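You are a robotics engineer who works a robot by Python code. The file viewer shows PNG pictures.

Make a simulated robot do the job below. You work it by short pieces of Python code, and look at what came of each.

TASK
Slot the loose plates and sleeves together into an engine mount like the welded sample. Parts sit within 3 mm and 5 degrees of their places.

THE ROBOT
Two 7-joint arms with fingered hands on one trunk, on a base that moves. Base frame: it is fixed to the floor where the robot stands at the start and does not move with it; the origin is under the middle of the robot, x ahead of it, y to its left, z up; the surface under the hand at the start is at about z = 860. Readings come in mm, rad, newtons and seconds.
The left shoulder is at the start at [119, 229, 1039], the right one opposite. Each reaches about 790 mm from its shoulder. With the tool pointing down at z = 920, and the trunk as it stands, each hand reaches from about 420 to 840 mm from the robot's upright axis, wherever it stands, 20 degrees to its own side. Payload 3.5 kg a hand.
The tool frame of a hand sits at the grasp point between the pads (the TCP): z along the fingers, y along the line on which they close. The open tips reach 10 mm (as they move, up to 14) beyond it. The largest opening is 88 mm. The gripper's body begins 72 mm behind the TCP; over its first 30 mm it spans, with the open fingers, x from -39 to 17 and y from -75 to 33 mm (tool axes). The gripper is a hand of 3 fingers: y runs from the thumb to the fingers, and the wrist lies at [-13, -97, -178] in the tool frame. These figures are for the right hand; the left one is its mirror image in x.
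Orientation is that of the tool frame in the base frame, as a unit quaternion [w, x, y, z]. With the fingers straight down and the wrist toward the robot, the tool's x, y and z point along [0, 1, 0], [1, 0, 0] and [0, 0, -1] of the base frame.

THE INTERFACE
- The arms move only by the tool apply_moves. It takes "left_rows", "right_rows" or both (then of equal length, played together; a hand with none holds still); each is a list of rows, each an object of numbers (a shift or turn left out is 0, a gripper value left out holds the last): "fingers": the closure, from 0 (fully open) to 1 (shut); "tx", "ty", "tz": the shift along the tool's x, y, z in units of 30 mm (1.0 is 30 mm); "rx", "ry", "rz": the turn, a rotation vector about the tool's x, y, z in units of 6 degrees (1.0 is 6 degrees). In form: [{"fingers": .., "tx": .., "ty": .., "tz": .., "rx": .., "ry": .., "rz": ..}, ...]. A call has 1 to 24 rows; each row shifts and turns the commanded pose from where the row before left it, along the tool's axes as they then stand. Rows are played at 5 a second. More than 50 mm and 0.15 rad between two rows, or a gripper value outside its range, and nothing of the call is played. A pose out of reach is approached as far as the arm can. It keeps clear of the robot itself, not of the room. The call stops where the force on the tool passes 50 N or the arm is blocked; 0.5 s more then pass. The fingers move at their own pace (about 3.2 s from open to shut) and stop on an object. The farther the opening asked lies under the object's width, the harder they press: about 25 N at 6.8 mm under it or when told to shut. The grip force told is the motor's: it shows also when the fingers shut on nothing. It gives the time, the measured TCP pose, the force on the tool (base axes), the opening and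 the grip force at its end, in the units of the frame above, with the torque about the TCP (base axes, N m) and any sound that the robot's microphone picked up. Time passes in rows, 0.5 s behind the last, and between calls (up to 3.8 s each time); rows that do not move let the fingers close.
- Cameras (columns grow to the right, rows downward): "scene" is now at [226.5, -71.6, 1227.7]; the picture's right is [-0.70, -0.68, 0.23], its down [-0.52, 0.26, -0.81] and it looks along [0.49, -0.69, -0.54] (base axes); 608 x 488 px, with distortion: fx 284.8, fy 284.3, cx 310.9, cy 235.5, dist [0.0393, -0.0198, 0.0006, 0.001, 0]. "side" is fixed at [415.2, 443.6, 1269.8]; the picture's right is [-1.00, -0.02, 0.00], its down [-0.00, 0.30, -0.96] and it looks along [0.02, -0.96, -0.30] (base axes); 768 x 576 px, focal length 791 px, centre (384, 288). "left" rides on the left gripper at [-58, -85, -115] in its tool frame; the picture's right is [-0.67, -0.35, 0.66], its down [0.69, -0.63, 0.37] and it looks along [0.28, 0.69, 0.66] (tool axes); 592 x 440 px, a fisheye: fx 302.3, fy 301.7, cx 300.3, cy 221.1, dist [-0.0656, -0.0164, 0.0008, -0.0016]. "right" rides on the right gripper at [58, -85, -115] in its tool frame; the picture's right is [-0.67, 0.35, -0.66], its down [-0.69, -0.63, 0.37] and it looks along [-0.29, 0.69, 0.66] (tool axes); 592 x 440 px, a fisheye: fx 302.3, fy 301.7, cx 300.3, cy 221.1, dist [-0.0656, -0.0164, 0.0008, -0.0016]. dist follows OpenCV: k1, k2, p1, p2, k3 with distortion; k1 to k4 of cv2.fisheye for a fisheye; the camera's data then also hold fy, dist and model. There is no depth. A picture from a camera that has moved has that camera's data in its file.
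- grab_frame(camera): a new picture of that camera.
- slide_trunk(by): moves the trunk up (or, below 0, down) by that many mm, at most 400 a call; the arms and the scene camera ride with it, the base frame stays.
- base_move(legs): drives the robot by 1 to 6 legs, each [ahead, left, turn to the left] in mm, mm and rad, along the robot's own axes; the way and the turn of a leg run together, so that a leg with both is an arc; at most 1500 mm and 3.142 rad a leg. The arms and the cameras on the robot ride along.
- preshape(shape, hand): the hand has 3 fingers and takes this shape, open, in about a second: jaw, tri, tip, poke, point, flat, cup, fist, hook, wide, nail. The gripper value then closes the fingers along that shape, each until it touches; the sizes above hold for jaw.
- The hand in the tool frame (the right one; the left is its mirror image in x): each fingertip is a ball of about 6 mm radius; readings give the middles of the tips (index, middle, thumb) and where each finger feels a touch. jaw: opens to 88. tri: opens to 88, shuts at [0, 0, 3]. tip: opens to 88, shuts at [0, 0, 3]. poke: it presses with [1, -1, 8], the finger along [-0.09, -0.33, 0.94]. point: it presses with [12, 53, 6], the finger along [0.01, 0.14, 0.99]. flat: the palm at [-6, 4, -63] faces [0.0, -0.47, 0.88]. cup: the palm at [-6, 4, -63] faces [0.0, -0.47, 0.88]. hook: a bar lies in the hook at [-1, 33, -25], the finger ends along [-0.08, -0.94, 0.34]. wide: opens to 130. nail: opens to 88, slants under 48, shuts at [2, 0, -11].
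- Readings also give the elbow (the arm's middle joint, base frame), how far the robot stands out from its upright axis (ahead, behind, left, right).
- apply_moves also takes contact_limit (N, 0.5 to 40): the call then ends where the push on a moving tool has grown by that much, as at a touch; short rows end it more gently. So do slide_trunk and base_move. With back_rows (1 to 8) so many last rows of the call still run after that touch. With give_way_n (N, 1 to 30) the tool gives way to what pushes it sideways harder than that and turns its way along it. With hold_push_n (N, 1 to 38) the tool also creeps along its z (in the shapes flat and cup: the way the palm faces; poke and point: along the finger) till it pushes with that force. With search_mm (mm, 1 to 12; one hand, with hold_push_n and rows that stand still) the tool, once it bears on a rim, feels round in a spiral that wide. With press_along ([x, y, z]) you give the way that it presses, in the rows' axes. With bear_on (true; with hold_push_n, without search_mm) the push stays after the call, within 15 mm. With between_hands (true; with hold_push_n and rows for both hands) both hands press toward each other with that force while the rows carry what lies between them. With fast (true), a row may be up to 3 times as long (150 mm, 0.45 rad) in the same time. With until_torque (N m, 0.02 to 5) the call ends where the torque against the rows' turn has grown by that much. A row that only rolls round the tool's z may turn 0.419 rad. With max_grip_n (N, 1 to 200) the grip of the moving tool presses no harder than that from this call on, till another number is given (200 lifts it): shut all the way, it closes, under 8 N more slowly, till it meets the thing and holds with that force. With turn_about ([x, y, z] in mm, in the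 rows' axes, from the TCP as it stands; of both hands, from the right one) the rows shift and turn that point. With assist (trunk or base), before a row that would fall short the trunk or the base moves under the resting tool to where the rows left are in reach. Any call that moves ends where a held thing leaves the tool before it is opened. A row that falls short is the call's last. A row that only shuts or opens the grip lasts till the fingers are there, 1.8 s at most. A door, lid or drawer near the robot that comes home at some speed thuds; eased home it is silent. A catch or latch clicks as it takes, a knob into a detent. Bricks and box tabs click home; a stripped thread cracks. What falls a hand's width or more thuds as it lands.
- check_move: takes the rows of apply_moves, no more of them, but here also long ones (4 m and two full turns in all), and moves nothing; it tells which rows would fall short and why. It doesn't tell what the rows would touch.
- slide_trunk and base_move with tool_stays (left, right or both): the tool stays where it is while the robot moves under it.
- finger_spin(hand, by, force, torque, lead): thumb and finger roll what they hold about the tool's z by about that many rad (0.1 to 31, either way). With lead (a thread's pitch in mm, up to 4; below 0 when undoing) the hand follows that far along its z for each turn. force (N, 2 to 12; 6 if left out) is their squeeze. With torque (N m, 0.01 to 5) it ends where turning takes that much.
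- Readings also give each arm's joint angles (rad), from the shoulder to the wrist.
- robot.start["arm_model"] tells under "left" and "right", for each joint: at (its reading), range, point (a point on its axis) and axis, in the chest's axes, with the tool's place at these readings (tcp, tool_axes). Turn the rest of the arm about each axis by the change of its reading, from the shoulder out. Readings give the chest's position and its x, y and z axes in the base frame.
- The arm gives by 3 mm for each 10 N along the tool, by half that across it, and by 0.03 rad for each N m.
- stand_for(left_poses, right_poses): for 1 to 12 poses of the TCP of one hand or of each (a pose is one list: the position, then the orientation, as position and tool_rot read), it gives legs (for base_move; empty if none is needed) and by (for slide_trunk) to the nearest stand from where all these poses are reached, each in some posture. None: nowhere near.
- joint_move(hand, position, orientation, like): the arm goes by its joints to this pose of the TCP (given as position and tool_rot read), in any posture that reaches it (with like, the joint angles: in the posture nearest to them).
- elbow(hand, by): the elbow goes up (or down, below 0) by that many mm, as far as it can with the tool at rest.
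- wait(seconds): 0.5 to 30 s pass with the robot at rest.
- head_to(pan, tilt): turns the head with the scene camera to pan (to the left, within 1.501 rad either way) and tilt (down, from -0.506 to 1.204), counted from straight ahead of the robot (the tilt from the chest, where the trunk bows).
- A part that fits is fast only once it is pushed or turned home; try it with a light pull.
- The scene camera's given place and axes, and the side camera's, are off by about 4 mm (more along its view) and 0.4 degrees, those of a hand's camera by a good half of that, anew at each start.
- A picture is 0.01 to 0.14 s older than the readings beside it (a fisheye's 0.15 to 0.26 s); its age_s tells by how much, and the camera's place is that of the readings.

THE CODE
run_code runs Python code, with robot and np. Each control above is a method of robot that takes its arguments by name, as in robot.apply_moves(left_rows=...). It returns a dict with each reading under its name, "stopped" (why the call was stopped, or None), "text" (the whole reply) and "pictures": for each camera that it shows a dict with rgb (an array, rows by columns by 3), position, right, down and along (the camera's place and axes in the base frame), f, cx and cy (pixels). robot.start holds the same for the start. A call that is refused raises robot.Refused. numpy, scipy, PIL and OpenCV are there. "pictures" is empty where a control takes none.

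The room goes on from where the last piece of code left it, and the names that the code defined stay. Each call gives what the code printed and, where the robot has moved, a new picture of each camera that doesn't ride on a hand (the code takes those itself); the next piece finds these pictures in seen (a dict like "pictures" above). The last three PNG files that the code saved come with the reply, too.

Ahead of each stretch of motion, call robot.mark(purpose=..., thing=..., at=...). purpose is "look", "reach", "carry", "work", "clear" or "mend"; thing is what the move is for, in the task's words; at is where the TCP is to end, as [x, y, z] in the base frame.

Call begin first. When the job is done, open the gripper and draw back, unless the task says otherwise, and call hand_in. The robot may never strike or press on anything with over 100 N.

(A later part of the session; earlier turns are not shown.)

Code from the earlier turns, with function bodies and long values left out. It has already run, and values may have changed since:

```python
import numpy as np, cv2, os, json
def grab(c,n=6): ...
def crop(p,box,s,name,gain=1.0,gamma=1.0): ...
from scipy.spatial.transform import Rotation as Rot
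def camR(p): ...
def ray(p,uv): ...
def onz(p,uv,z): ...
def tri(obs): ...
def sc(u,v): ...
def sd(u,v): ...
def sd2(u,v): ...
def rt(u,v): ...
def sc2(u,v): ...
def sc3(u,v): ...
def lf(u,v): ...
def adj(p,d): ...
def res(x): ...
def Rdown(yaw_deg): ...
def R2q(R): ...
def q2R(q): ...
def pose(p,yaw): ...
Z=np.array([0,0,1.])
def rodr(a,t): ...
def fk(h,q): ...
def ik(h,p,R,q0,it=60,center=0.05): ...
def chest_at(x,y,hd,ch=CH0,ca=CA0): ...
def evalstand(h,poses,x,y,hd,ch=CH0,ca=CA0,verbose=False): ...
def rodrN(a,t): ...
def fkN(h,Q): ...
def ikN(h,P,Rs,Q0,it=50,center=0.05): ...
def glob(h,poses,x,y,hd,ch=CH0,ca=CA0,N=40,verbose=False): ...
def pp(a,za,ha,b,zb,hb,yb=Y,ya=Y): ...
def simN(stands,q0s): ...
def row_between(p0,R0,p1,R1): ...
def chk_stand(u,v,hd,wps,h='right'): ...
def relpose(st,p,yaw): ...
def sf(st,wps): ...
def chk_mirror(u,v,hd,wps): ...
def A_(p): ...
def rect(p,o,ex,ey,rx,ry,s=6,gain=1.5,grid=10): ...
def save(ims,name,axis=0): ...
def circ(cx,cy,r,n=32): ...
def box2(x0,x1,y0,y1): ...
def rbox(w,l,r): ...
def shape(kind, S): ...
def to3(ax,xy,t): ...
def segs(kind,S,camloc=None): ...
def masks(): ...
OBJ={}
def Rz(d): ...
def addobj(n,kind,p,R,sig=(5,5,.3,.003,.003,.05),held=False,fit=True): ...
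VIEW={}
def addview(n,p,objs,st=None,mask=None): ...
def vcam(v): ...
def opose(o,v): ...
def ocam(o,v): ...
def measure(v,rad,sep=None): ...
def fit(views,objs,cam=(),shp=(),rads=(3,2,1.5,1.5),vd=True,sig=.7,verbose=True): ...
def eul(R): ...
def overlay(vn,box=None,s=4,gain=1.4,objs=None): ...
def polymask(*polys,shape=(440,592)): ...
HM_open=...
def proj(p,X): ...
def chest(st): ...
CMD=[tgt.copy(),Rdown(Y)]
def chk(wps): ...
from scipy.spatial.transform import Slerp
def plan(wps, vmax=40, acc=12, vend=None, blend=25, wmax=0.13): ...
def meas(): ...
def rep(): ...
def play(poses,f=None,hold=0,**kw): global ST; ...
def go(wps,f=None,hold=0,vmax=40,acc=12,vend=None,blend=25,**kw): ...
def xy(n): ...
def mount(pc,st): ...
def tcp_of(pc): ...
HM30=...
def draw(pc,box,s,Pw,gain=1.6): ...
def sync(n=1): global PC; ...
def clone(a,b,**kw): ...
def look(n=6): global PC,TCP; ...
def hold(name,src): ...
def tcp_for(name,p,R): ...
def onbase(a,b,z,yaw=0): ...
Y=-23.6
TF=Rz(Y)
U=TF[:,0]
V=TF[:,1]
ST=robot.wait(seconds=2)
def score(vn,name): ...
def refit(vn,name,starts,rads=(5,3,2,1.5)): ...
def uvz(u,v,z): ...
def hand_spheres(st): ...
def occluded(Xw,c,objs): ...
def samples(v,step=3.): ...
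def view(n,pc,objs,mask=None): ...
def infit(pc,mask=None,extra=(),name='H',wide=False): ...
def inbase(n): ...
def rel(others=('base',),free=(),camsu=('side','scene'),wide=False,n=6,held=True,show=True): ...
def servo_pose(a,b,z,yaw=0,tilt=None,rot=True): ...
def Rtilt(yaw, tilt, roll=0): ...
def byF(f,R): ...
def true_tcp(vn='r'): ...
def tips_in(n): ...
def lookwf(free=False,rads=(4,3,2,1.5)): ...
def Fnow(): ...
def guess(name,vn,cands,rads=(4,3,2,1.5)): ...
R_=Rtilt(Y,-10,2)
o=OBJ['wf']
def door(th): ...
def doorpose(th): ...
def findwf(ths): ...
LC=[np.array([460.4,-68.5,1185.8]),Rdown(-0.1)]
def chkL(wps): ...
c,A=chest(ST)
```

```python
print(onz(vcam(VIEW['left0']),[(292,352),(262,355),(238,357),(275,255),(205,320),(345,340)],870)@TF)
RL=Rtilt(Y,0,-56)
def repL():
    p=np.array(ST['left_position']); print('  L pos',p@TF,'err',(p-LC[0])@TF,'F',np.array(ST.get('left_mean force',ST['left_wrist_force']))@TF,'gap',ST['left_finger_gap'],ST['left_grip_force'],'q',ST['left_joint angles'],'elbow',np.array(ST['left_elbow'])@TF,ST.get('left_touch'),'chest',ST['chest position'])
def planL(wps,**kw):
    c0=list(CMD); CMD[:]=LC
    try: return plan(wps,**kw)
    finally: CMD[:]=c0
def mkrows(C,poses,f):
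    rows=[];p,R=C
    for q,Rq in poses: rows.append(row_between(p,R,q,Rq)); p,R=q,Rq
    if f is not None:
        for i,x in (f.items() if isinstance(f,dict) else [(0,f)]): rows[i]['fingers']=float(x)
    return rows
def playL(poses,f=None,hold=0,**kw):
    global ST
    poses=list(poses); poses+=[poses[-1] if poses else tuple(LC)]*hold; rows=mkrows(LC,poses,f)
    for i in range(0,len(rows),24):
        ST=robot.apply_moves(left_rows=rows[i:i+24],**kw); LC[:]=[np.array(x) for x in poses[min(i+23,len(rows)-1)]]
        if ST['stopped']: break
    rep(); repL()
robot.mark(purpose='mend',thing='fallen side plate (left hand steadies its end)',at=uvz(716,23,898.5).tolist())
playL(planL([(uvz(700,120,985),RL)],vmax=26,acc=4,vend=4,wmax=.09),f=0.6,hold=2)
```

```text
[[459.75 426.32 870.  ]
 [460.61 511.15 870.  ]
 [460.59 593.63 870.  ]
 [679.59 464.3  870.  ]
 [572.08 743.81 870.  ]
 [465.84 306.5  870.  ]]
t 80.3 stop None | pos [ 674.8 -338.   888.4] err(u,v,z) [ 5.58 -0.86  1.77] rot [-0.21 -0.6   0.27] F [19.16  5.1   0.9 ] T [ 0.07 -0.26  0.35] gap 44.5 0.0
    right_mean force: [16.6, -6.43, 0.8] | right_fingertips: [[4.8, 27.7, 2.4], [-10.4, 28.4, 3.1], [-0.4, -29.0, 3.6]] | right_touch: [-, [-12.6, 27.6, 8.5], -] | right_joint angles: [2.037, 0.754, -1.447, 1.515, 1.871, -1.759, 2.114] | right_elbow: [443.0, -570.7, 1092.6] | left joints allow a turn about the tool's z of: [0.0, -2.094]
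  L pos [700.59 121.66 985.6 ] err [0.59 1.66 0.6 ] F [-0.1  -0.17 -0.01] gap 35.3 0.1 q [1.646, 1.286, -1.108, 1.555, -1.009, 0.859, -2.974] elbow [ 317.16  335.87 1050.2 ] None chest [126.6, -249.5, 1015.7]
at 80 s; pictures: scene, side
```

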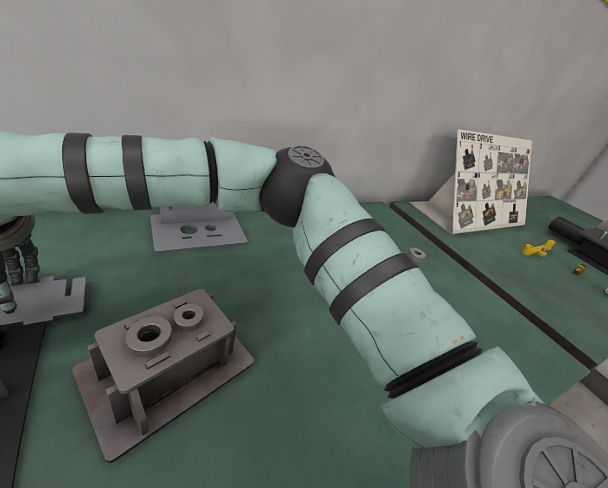

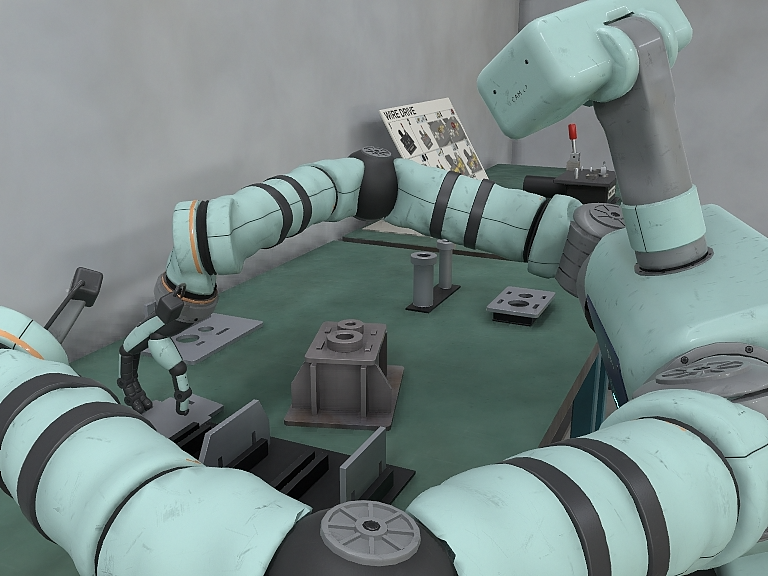

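```python
def lookwf(ths=None,cs=('side','left')):
    p=look(); ob=['wf','r1','gus','r2','plain','r3']; o=OBJ['wf']
    view('r',p,ob); VIEW['r']['sig']=np.r_[1.,1.,1.,.004,.004,.004]
    for c in cs:
        view(c,grab(c),ob,np.ascontiguousarray((HM30|HM_open)[:,::-1]) if c=='left' else None)
        if c=='left': VIEW[c]['sig']=np.r_[1.5,1.5,1.5,.005,.005,.005]
    if ths is not None: guess('wf','r',[doorpose(t) for t in ths],rads=(5,3,2,1.5))
    o['p0']=o['p'].copy(); o['R0']=o['R'].copy()
    if 'left' in cs: fit(['left'],[],rads=(5,4,3,2),verbose=False)
    fit(['r']+list(cs),['wf'],rads=(3,2,1.5,1.5),verbose=False)
    print('  wf',o['p']@TF,'tab tip',(o['p']-5.55*o['R'][:,2])@TF,'up angle',np.degrees(np.arctan2(o['R'][2,2],o['R'][:,2]@U)),'b axis',o['R'][:,1]@TF*57.3,'scores',[round(score(c,'wf')) for c in ('r',)+tuple(cs)])
    tips_in('wf')
    tp_,tR_=true_tcp()
    for t_ in ST.get('right_touch') or []:
        if t_ is not None and not isinstance(t_,str): print('  touch in plate',(tp_+tR_@np.array(t_)-o['p'])@o['R'])
    save(overlay('r',(40,100,500,440),3),'a.png')
    if 'left' in cs: save(overlay('left',(150,0,592,400),3),'b.png')
lookwf([0,4,8])
```

```text
cam-tcp [ 674.65 -337.25  887.67] err [ 5.14 -0.23  1.04] [-0.16 -0.55  0.19]
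  wf [719.7  -37.32 864.37] tab tip [714.2  -37.32 863.66] up angle 7.3113264575443235 b axis [-0.11 57.3   0.33] scores [111, 24, 12]
  true-CMD [ 5.04 -1.28  1.9 ] tips in wf [[-9.6, 2.2, 62.1], [-8.3, -13.0, 62.5], [-24.6, -2.9, 7.4]] z [881.76 880.52 889.72]
  touch in plate [ -3.36 -15.04  60.11]
at 80 s; pictures: a.png, b.png
```

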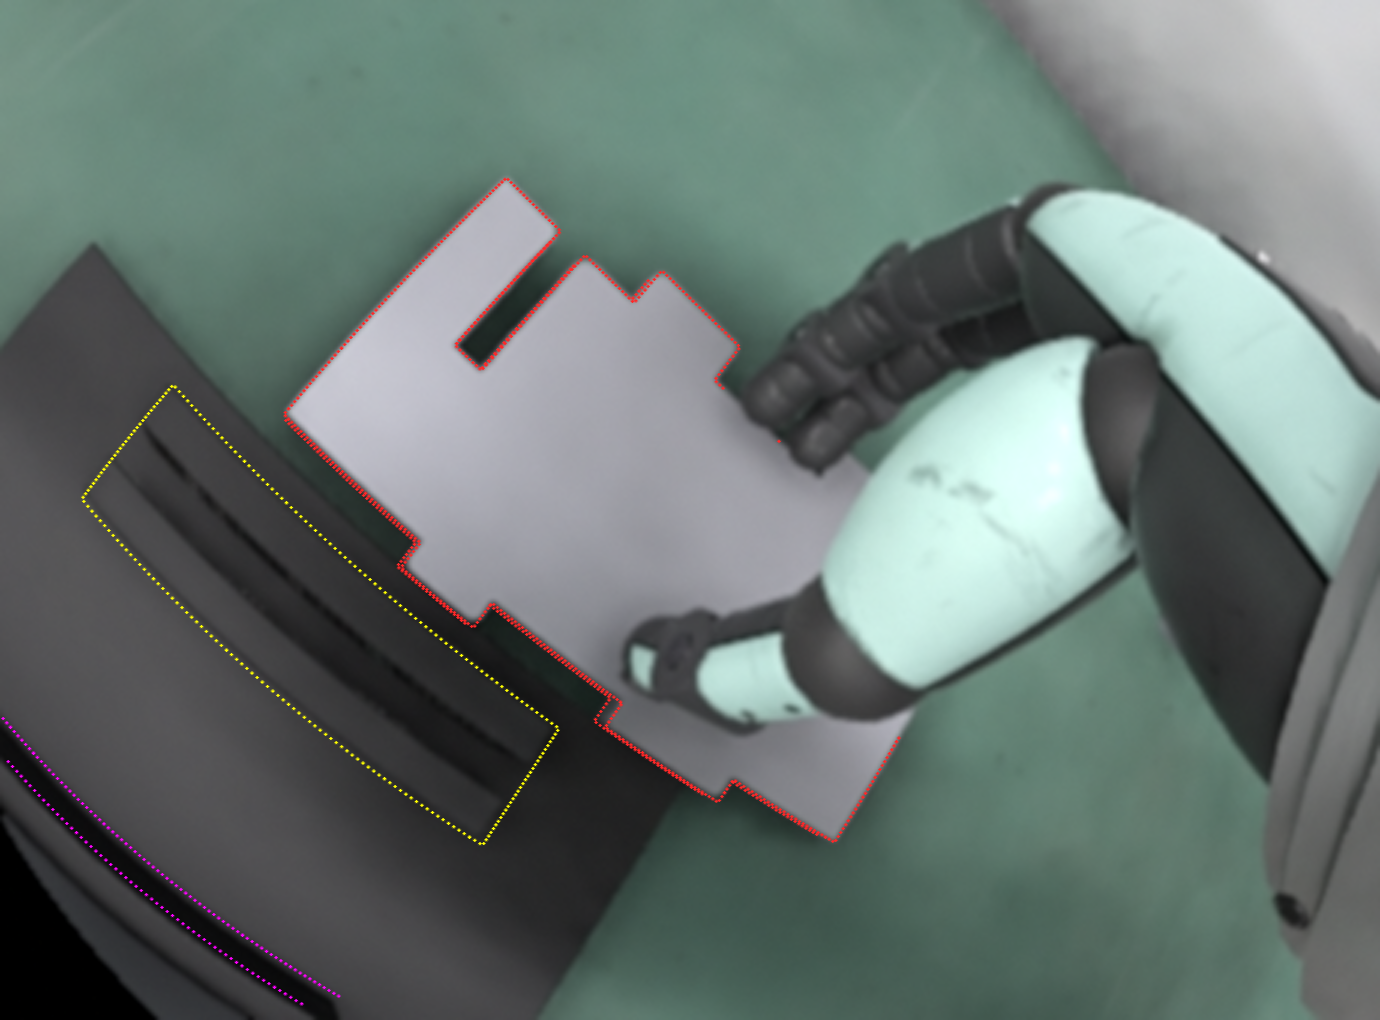

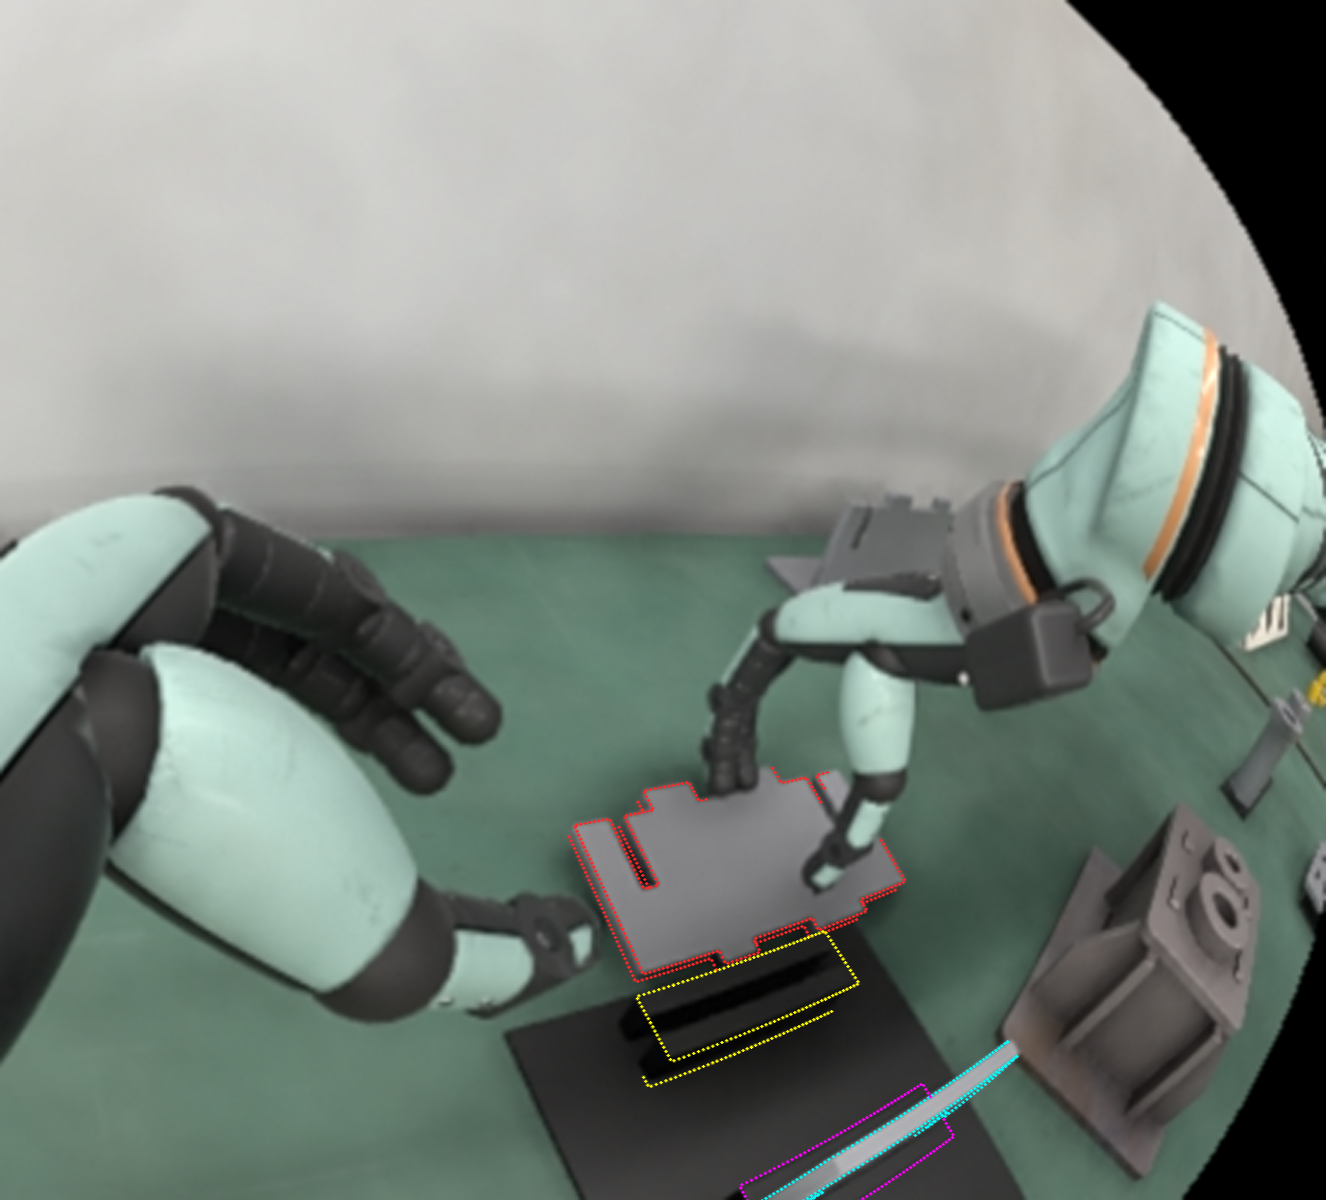

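```python
Np=np.array([-2,29.5,10.2])
def arc(ang,rad,v,tilt):
    R_=Rtilt(Y,tilt,2); a=np.radians(ang); return (uvz(714.5+rad*np.cos(a),v,863.3+rad*np.sin(a))-R_@Np,R_)
n0=(CMD[0]+CMD[1]@Np)@TF; print(n0); v0=n0[1]
play([arc(a,r_,v0+dv,-10) for a,r_,dv in [(9,61.5,-.4),(11.5,61.7,-.8),(15,61.8,-1),(19,61.8,-1.1),(23.5,61.8,-1.1),(28,61.7,-1.1),(32.5,61.6,-1.1),(36.5,61.5,-1.1),(39,61.4,-1.1),(40,61.4,-1.1)]],hold=2)
lookwf([0,34,38,42],cs=('left',))
```

```text
[775.37 -40.36 871.4 ]
t 83.8 stop None | pos [ 656.9 -330.2  918.2] err(u,v,z) [-0.11  0.22  0.2 ] rot [-0.19  0.07  0.12] F [-0.12  0.27  0.3 ] T [-0.01 -0.03 -0.04] gap 45.0 0.1
    right_mean force: [2.44, -1.47, 5.81] | right_fingertips: [[4.8, 27.7, 2.4], [-8.9, 28.0, 2.9], [-0.4, -29.0, 3.6]] | right_joint angles: [2.103, 0.77, -1.443, 1.546, 1.969, -1.813, 2.154] | right_elbow: [439.4, -568.5, 1117.7] | right joints allow a turn about the tool's z of: [1.047, -2.443]
  cam-tcp [ 656.4  -329.42  919.53] err [-0.88  0.73  1.53] [-0.17  0.2   0.12]
  wf [722.64 -37.3  858.97] tab tip [717.27 -37.3  857.54] up angle 14.919617830882645 b axis [ 0.79 57.22 -2.86] scores [98, 3]
  true-CMD [-0.43  0.62  0.58] tips in wf [[-41.1, 1.0, 50.3], [-39.4, -12.6, 50.2], [-63.5, -5.6, -1.6]] z [911.5  910.52 920.13]
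at 84 s; pictures: scene, side, a.png, b.png
```

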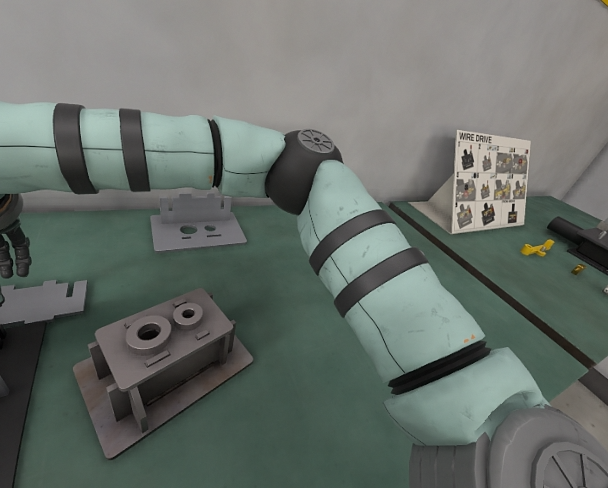

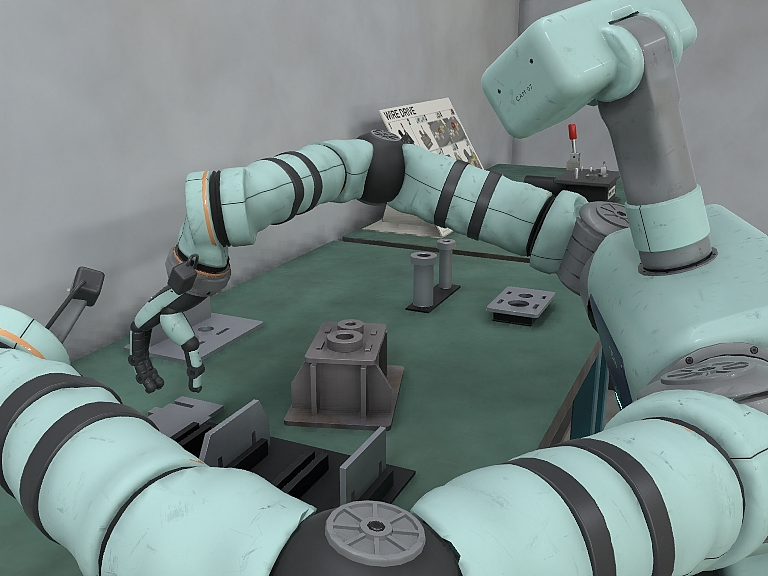

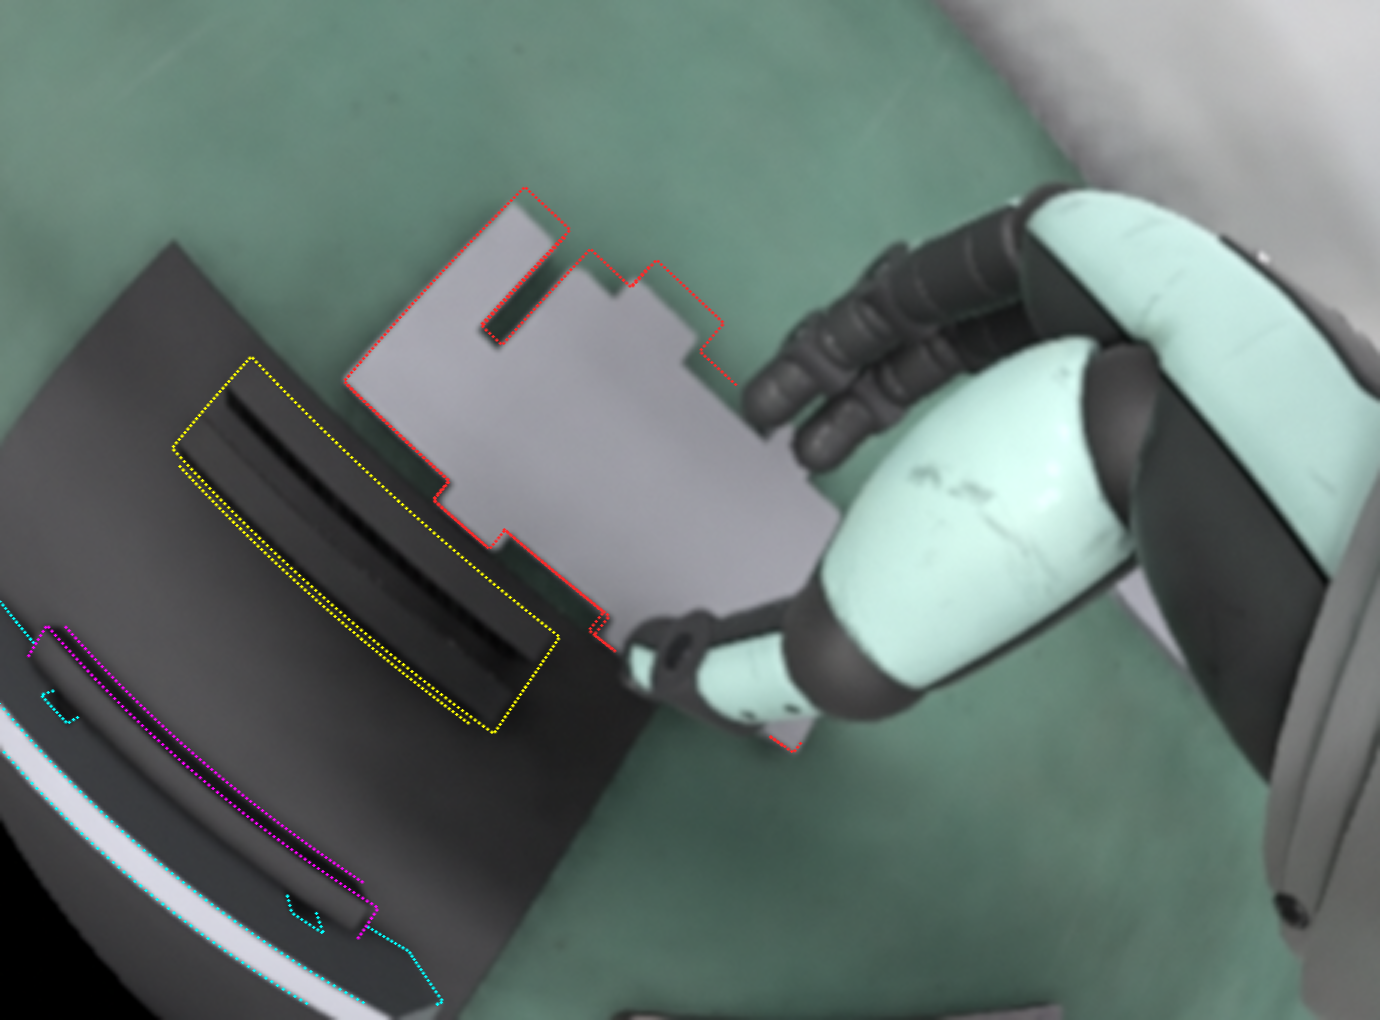

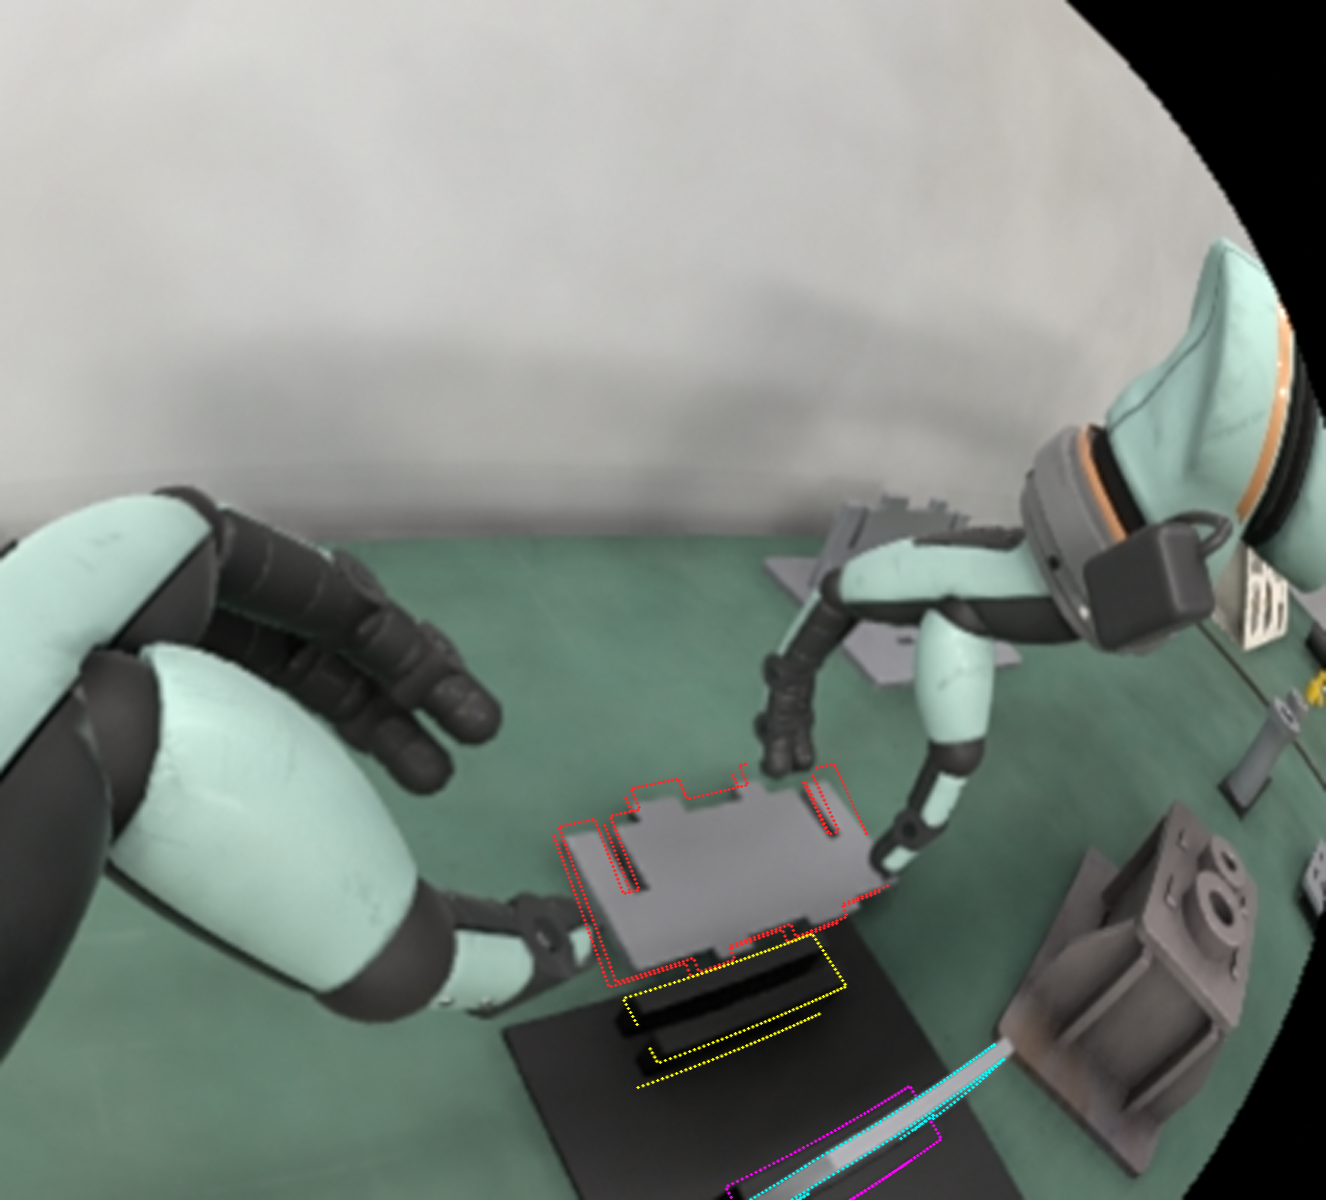

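```python
robot.mark(purpose='mend',thing='fallen side plate',at=uvz(760,-38,868).tolist())
ST=robot.preshape(shape='nail',hand='right'); rep()
R_=Rtilt(Y,-12,0)
pr=plan([(uvz(766,-41,892),R_)],vmax=8,acc=3,vend=3)
pl2=planL([(uvz(716,62,922),RL)],vmax=16,acc=4,vend=4); print(chkL([pl2[-1],(uvz(716,23,898.5),RL)]))
def both(pr,pl2,fr=None,fl=None,hold=0,**kw):
    global ST
    n=max(len(pr),len(pl2))+hold; pr=list(pr)+[pr[-1] if pr else tuple(CMD)]*(n-len(pr)); pl2=list(pl2)+[pl2[-1] if pl2 else tuple(LC)]*(n-len(pl2))
    rr,rl=mkrows(CMD,pr,fr),mkrows(LC,pl2,fl)
    for i in range(0,n,24):
        ST=robot.apply_moves(left_rows=rl[i:i+24],right_rows=rr[i:i+24],**kw); j=min(i+23,n-1); LC[:]=[np.array(x) for x in pl2[j]]; CMD[:]=[np.array(x) for x in pr[j]]
        if ST['stopped']: break
    rep(); repL()
both(pr,pl2,fr=0.55,hold=2)
o=OBJ['wf']; o['p'],o['R']=doorpose(0); o['sig']=np.array([5,5,.3,.003,.003,.1])
lookwf(None,cs=('left',))
save(crop(grab('side'),(70,330,210,440),9,None,2.2),'c.png')
```

```text
t 84.7 stop None | pos [ 656.8 -330.3  918.3] err(u,v,z) [-0.16  0.09  0.3 ] rot [-0.19  0.07  0.12] F [-0.57  0.3   0.  ] T [-0.02  0.02  0.01] gap 87.8 0.0
    right_fingertips: [[0.0, 49.1, 2.1], [-7.6, -3.4, -35.3], [-0.1, -49.8, 0.8]] | right_joint angles: [2.103, 0.77, -1.443, 1.546, 1.967, -1.813, 2.154] | right_elbow: [439.4, -568.5, 1117.7]
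every row is in reach
t 87.9 stop None | pos [ 687.  -343.7  891.6] err(u,v,z) [ 1.14  1.09 -0.4 ] rot [ 0.04 -0.22  0.15] F [ 0.14 -0.81 -1.  ] T [-0.02  0.01  0.  ] gap 40.1 0.0
    right_mean force: [0.19, 0.15, 0.02] | right_fingertips: [[0.2, 25.9, -10.0], [-7.7, -2.7, -39.2], [-0.3, -26.3, -11.1]] | right_joint angles: [2.035, 0.721, -1.436, 1.393, 1.927, -1.784, 2.012] | right_elbow: [448.9, -559.4, 1091.2] | left joints allow a turn about the tool's z of: [0.0, -2.094] | right joints allow a turn about the tool's z of: [1.047, -2.094]
  L pos [716.59  62.3  924.9 ] err [0.59 0.3  2.9 ] F [ 0.08  0.22 -0.11] gap 35.3 0.1 q [1.618, 1.155, -1.204, 1.606, -1.075, 0.628, -2.834] elbow [ 346.11  318.07 1026.5 ] None chest [124.0, -248.1, 1014.5]
  cam-tcp [ 685.6  -345.08  891.7 ] err [ 0.41 -0.74 -0.3 ] [ 0.11 -0.16  0.01]
  wf [720.5  -38.64 862.97] tab tip [714.95 -38.63 862.97] up angle -0.011938770202036122 b axis [ 0.04 57.3   0.01] scores [107, 61]
  true-CMD [ 0.68 -0.58  0.2 ] tips in wf [[-33.7, -2.7, 73.6], [-68.2, -10.6, 51.6], [-45.5, -3.3, 22.7]] z [896.68 931.12 908.46]
at 88 s; pictures: scene, side, a.png, b.png, c.png
```

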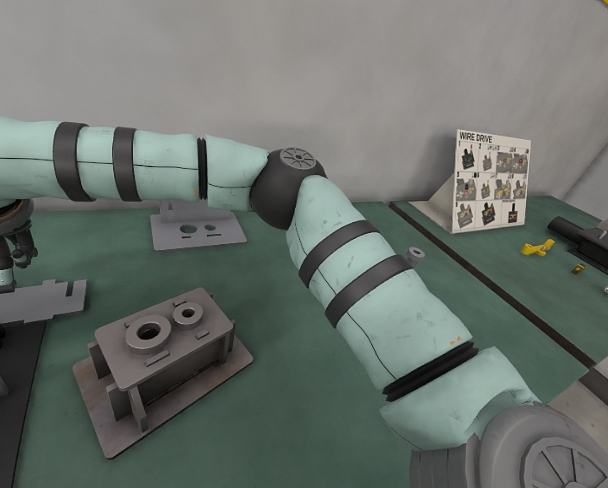

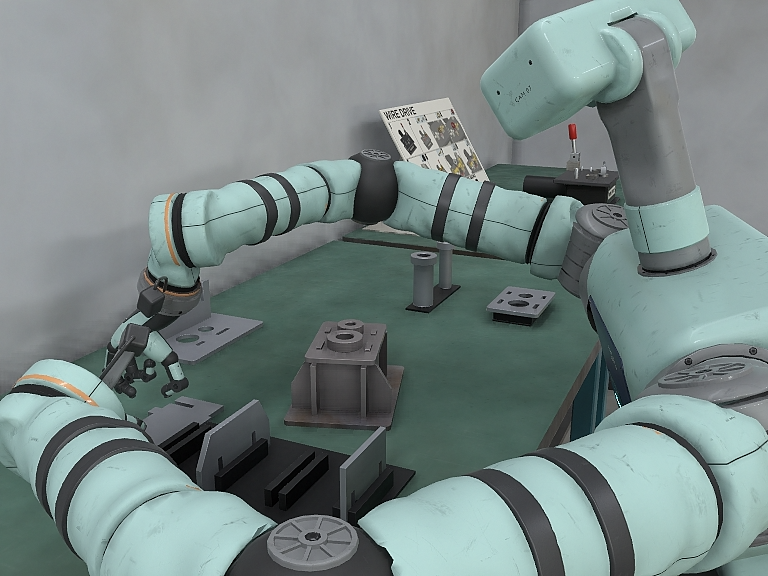

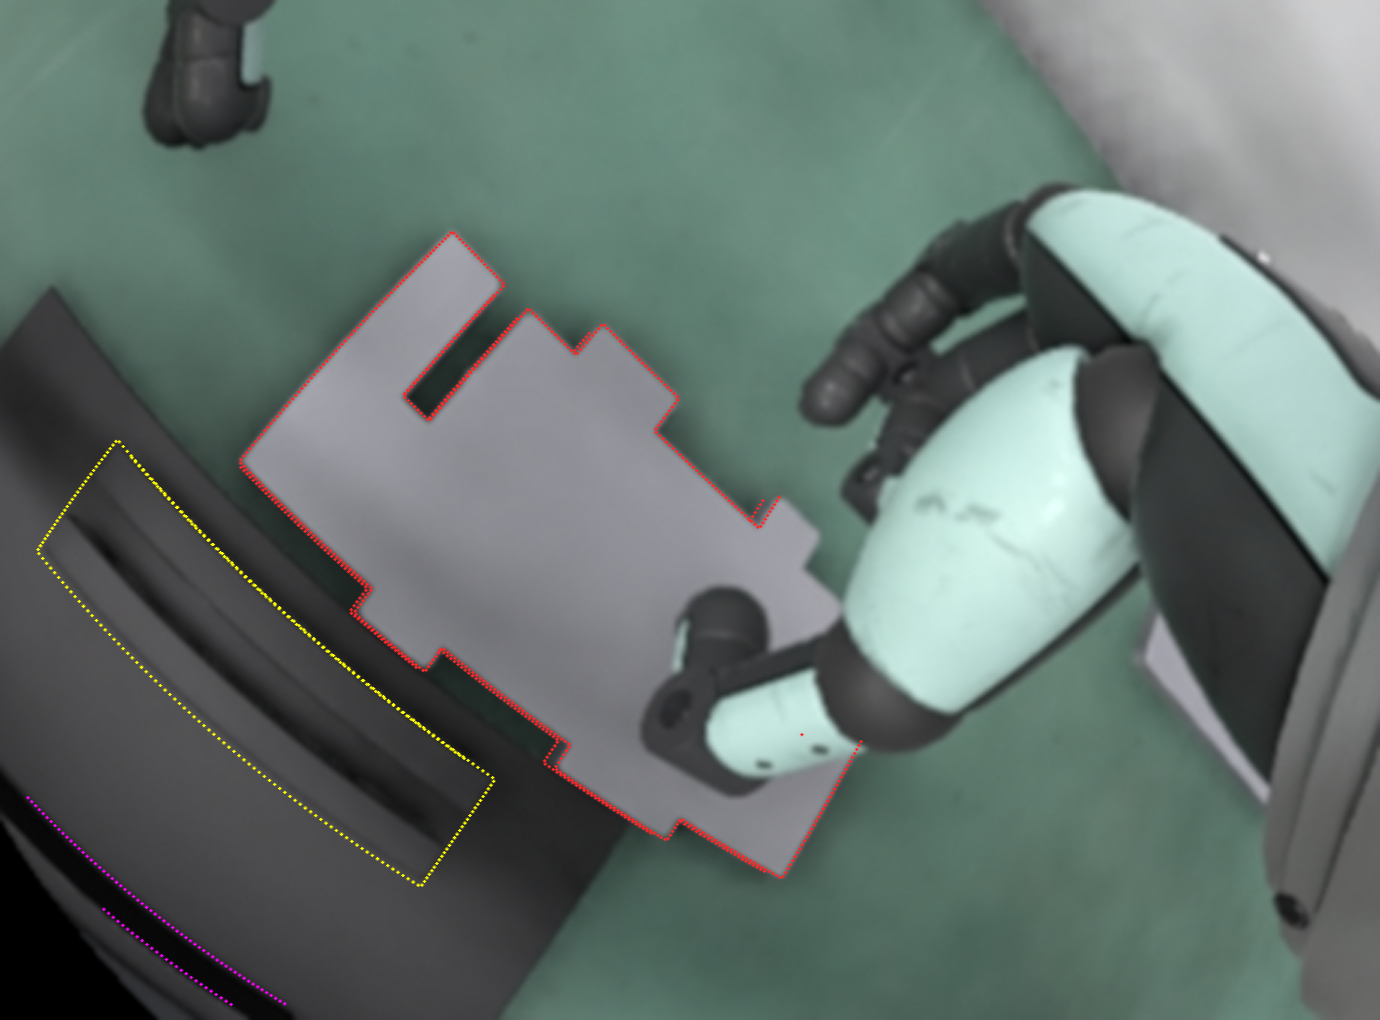

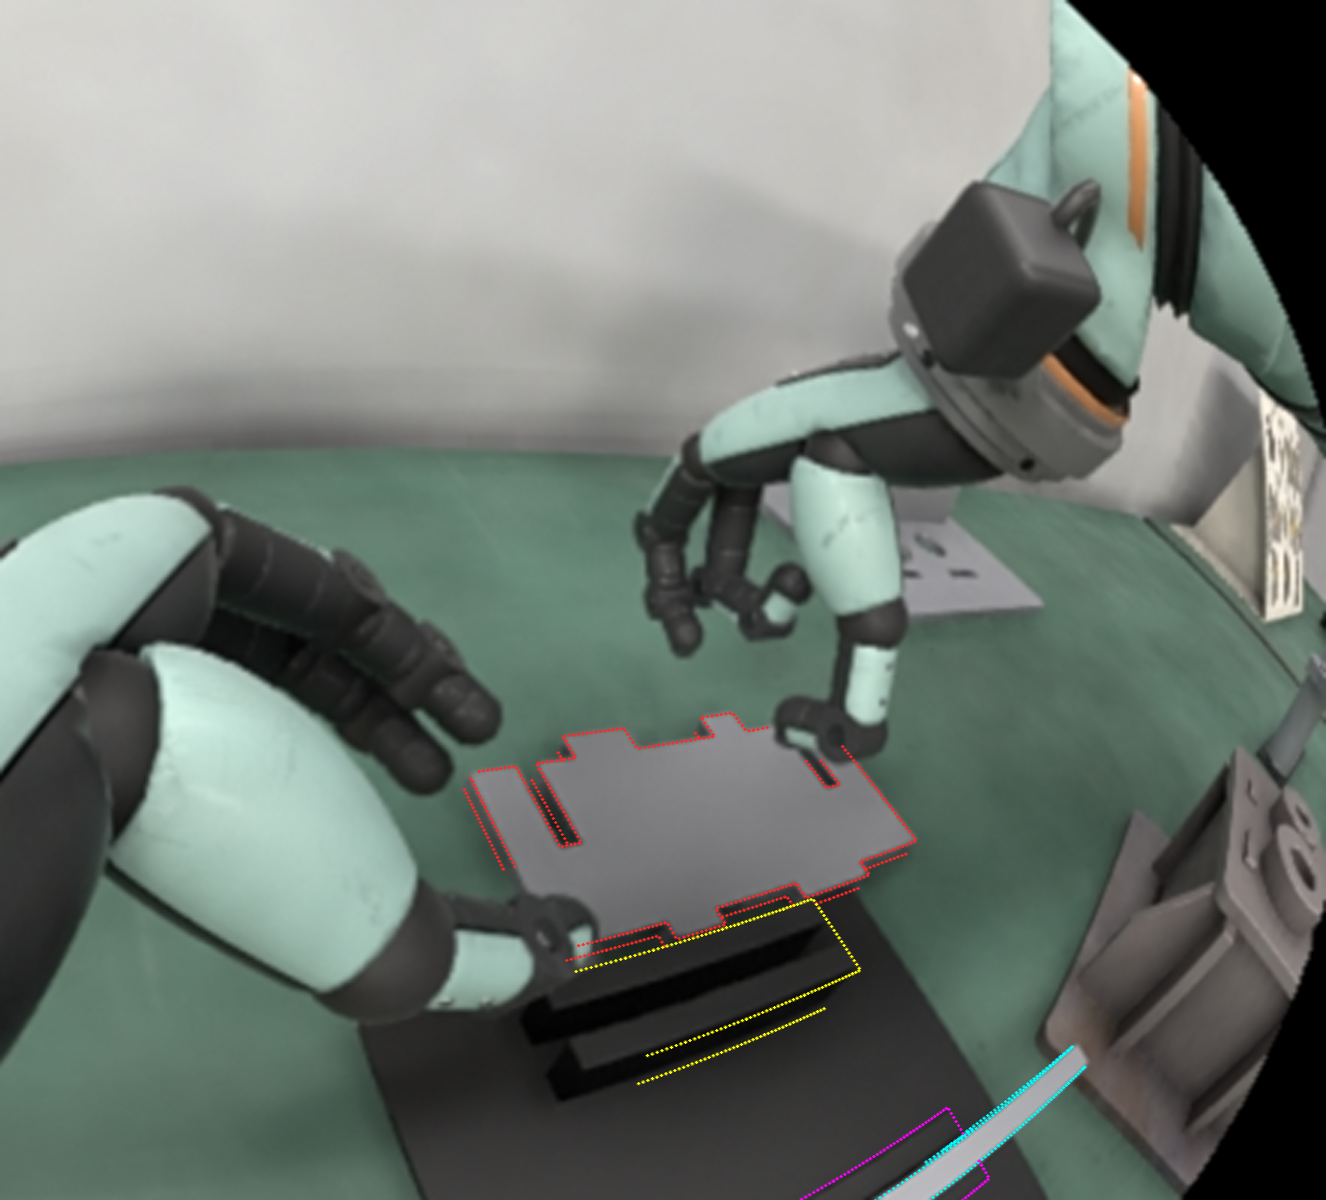

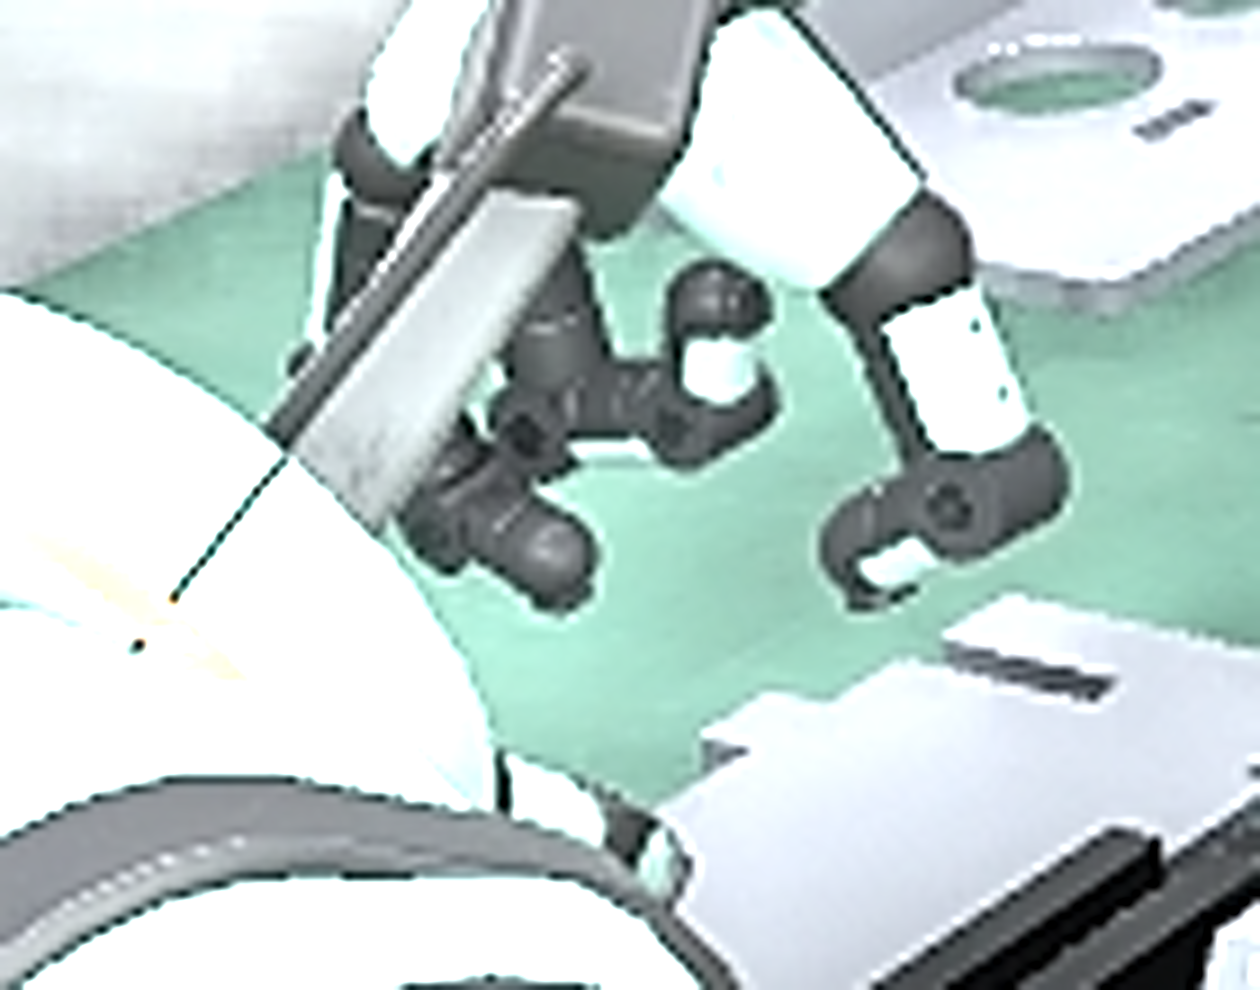

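```python
Np=np.array([0.2,25.8,-2.8]); R_=Rtilt(Y,-22,0)
def byN(u,v,z,R): return (uvz(u,v,z)-R@Np,R)
print(chk([byN(786,-41,860,R_),byN(715,-41,925,Rtilt(Y,0,0))]))
go([byN(787,-41,868,R_),byN(786,-41,860.0,R_)],vmax=8,acc=3,vend=1.2,hold=2,blend=5)
lookwf(None,cs=('left',))
save(crop(grab('side'),(90,350,210,450),10,None,2.2),'c.png')
```

```text
every row is in reach
t 89.8 stop None | pos [ 679.6 -340.5  866.2] err(u,v,z) [-1.95  1.26 -0.87] rot [-0.14  0.04  0.26] F [0.17 0.62 0.8 ] T [0.   0.   0.03] gap 40.1 0.0
    right_mean force: [-0.22, -0.02, 0.0] | right_fingertips: [[0.2, 25.9, -10.0], [-7.7, -2.7, -39.2], [-0.3, -26.3, -11.1]] | right_joint angles: [1.979, 0.682, -1.408, 1.267, 2.059, -1.794, 1.909] | right_elbow: [449.8, -556.4, 1073.8] | right joints allow a turn about the tool's z of: [0.873, -1.92]
  cam-tcp [ 678.05 -342.44  866.95] err [-2.59 -1.14 -0.12] [-0.12  0.2   0.02]
  wf [720.31 -38.74 863.  ] tab tip [714.76 -38.74 863.  ] up angle -0.04489066640038464 b axis [ 0.08 57.3  -0.01] scores [210, 49]
  true-CMD [-1.74 -0.58 -0.21] tips in wf [[-3.4, -2.7, 66.7], [-41.2, -10.6, 51.2], [-24.1, -3.3, 18.8]] z [866.38 904.2  887.03]
at 90 s; pictures: scene, side, a.png, b.png, c.png
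```

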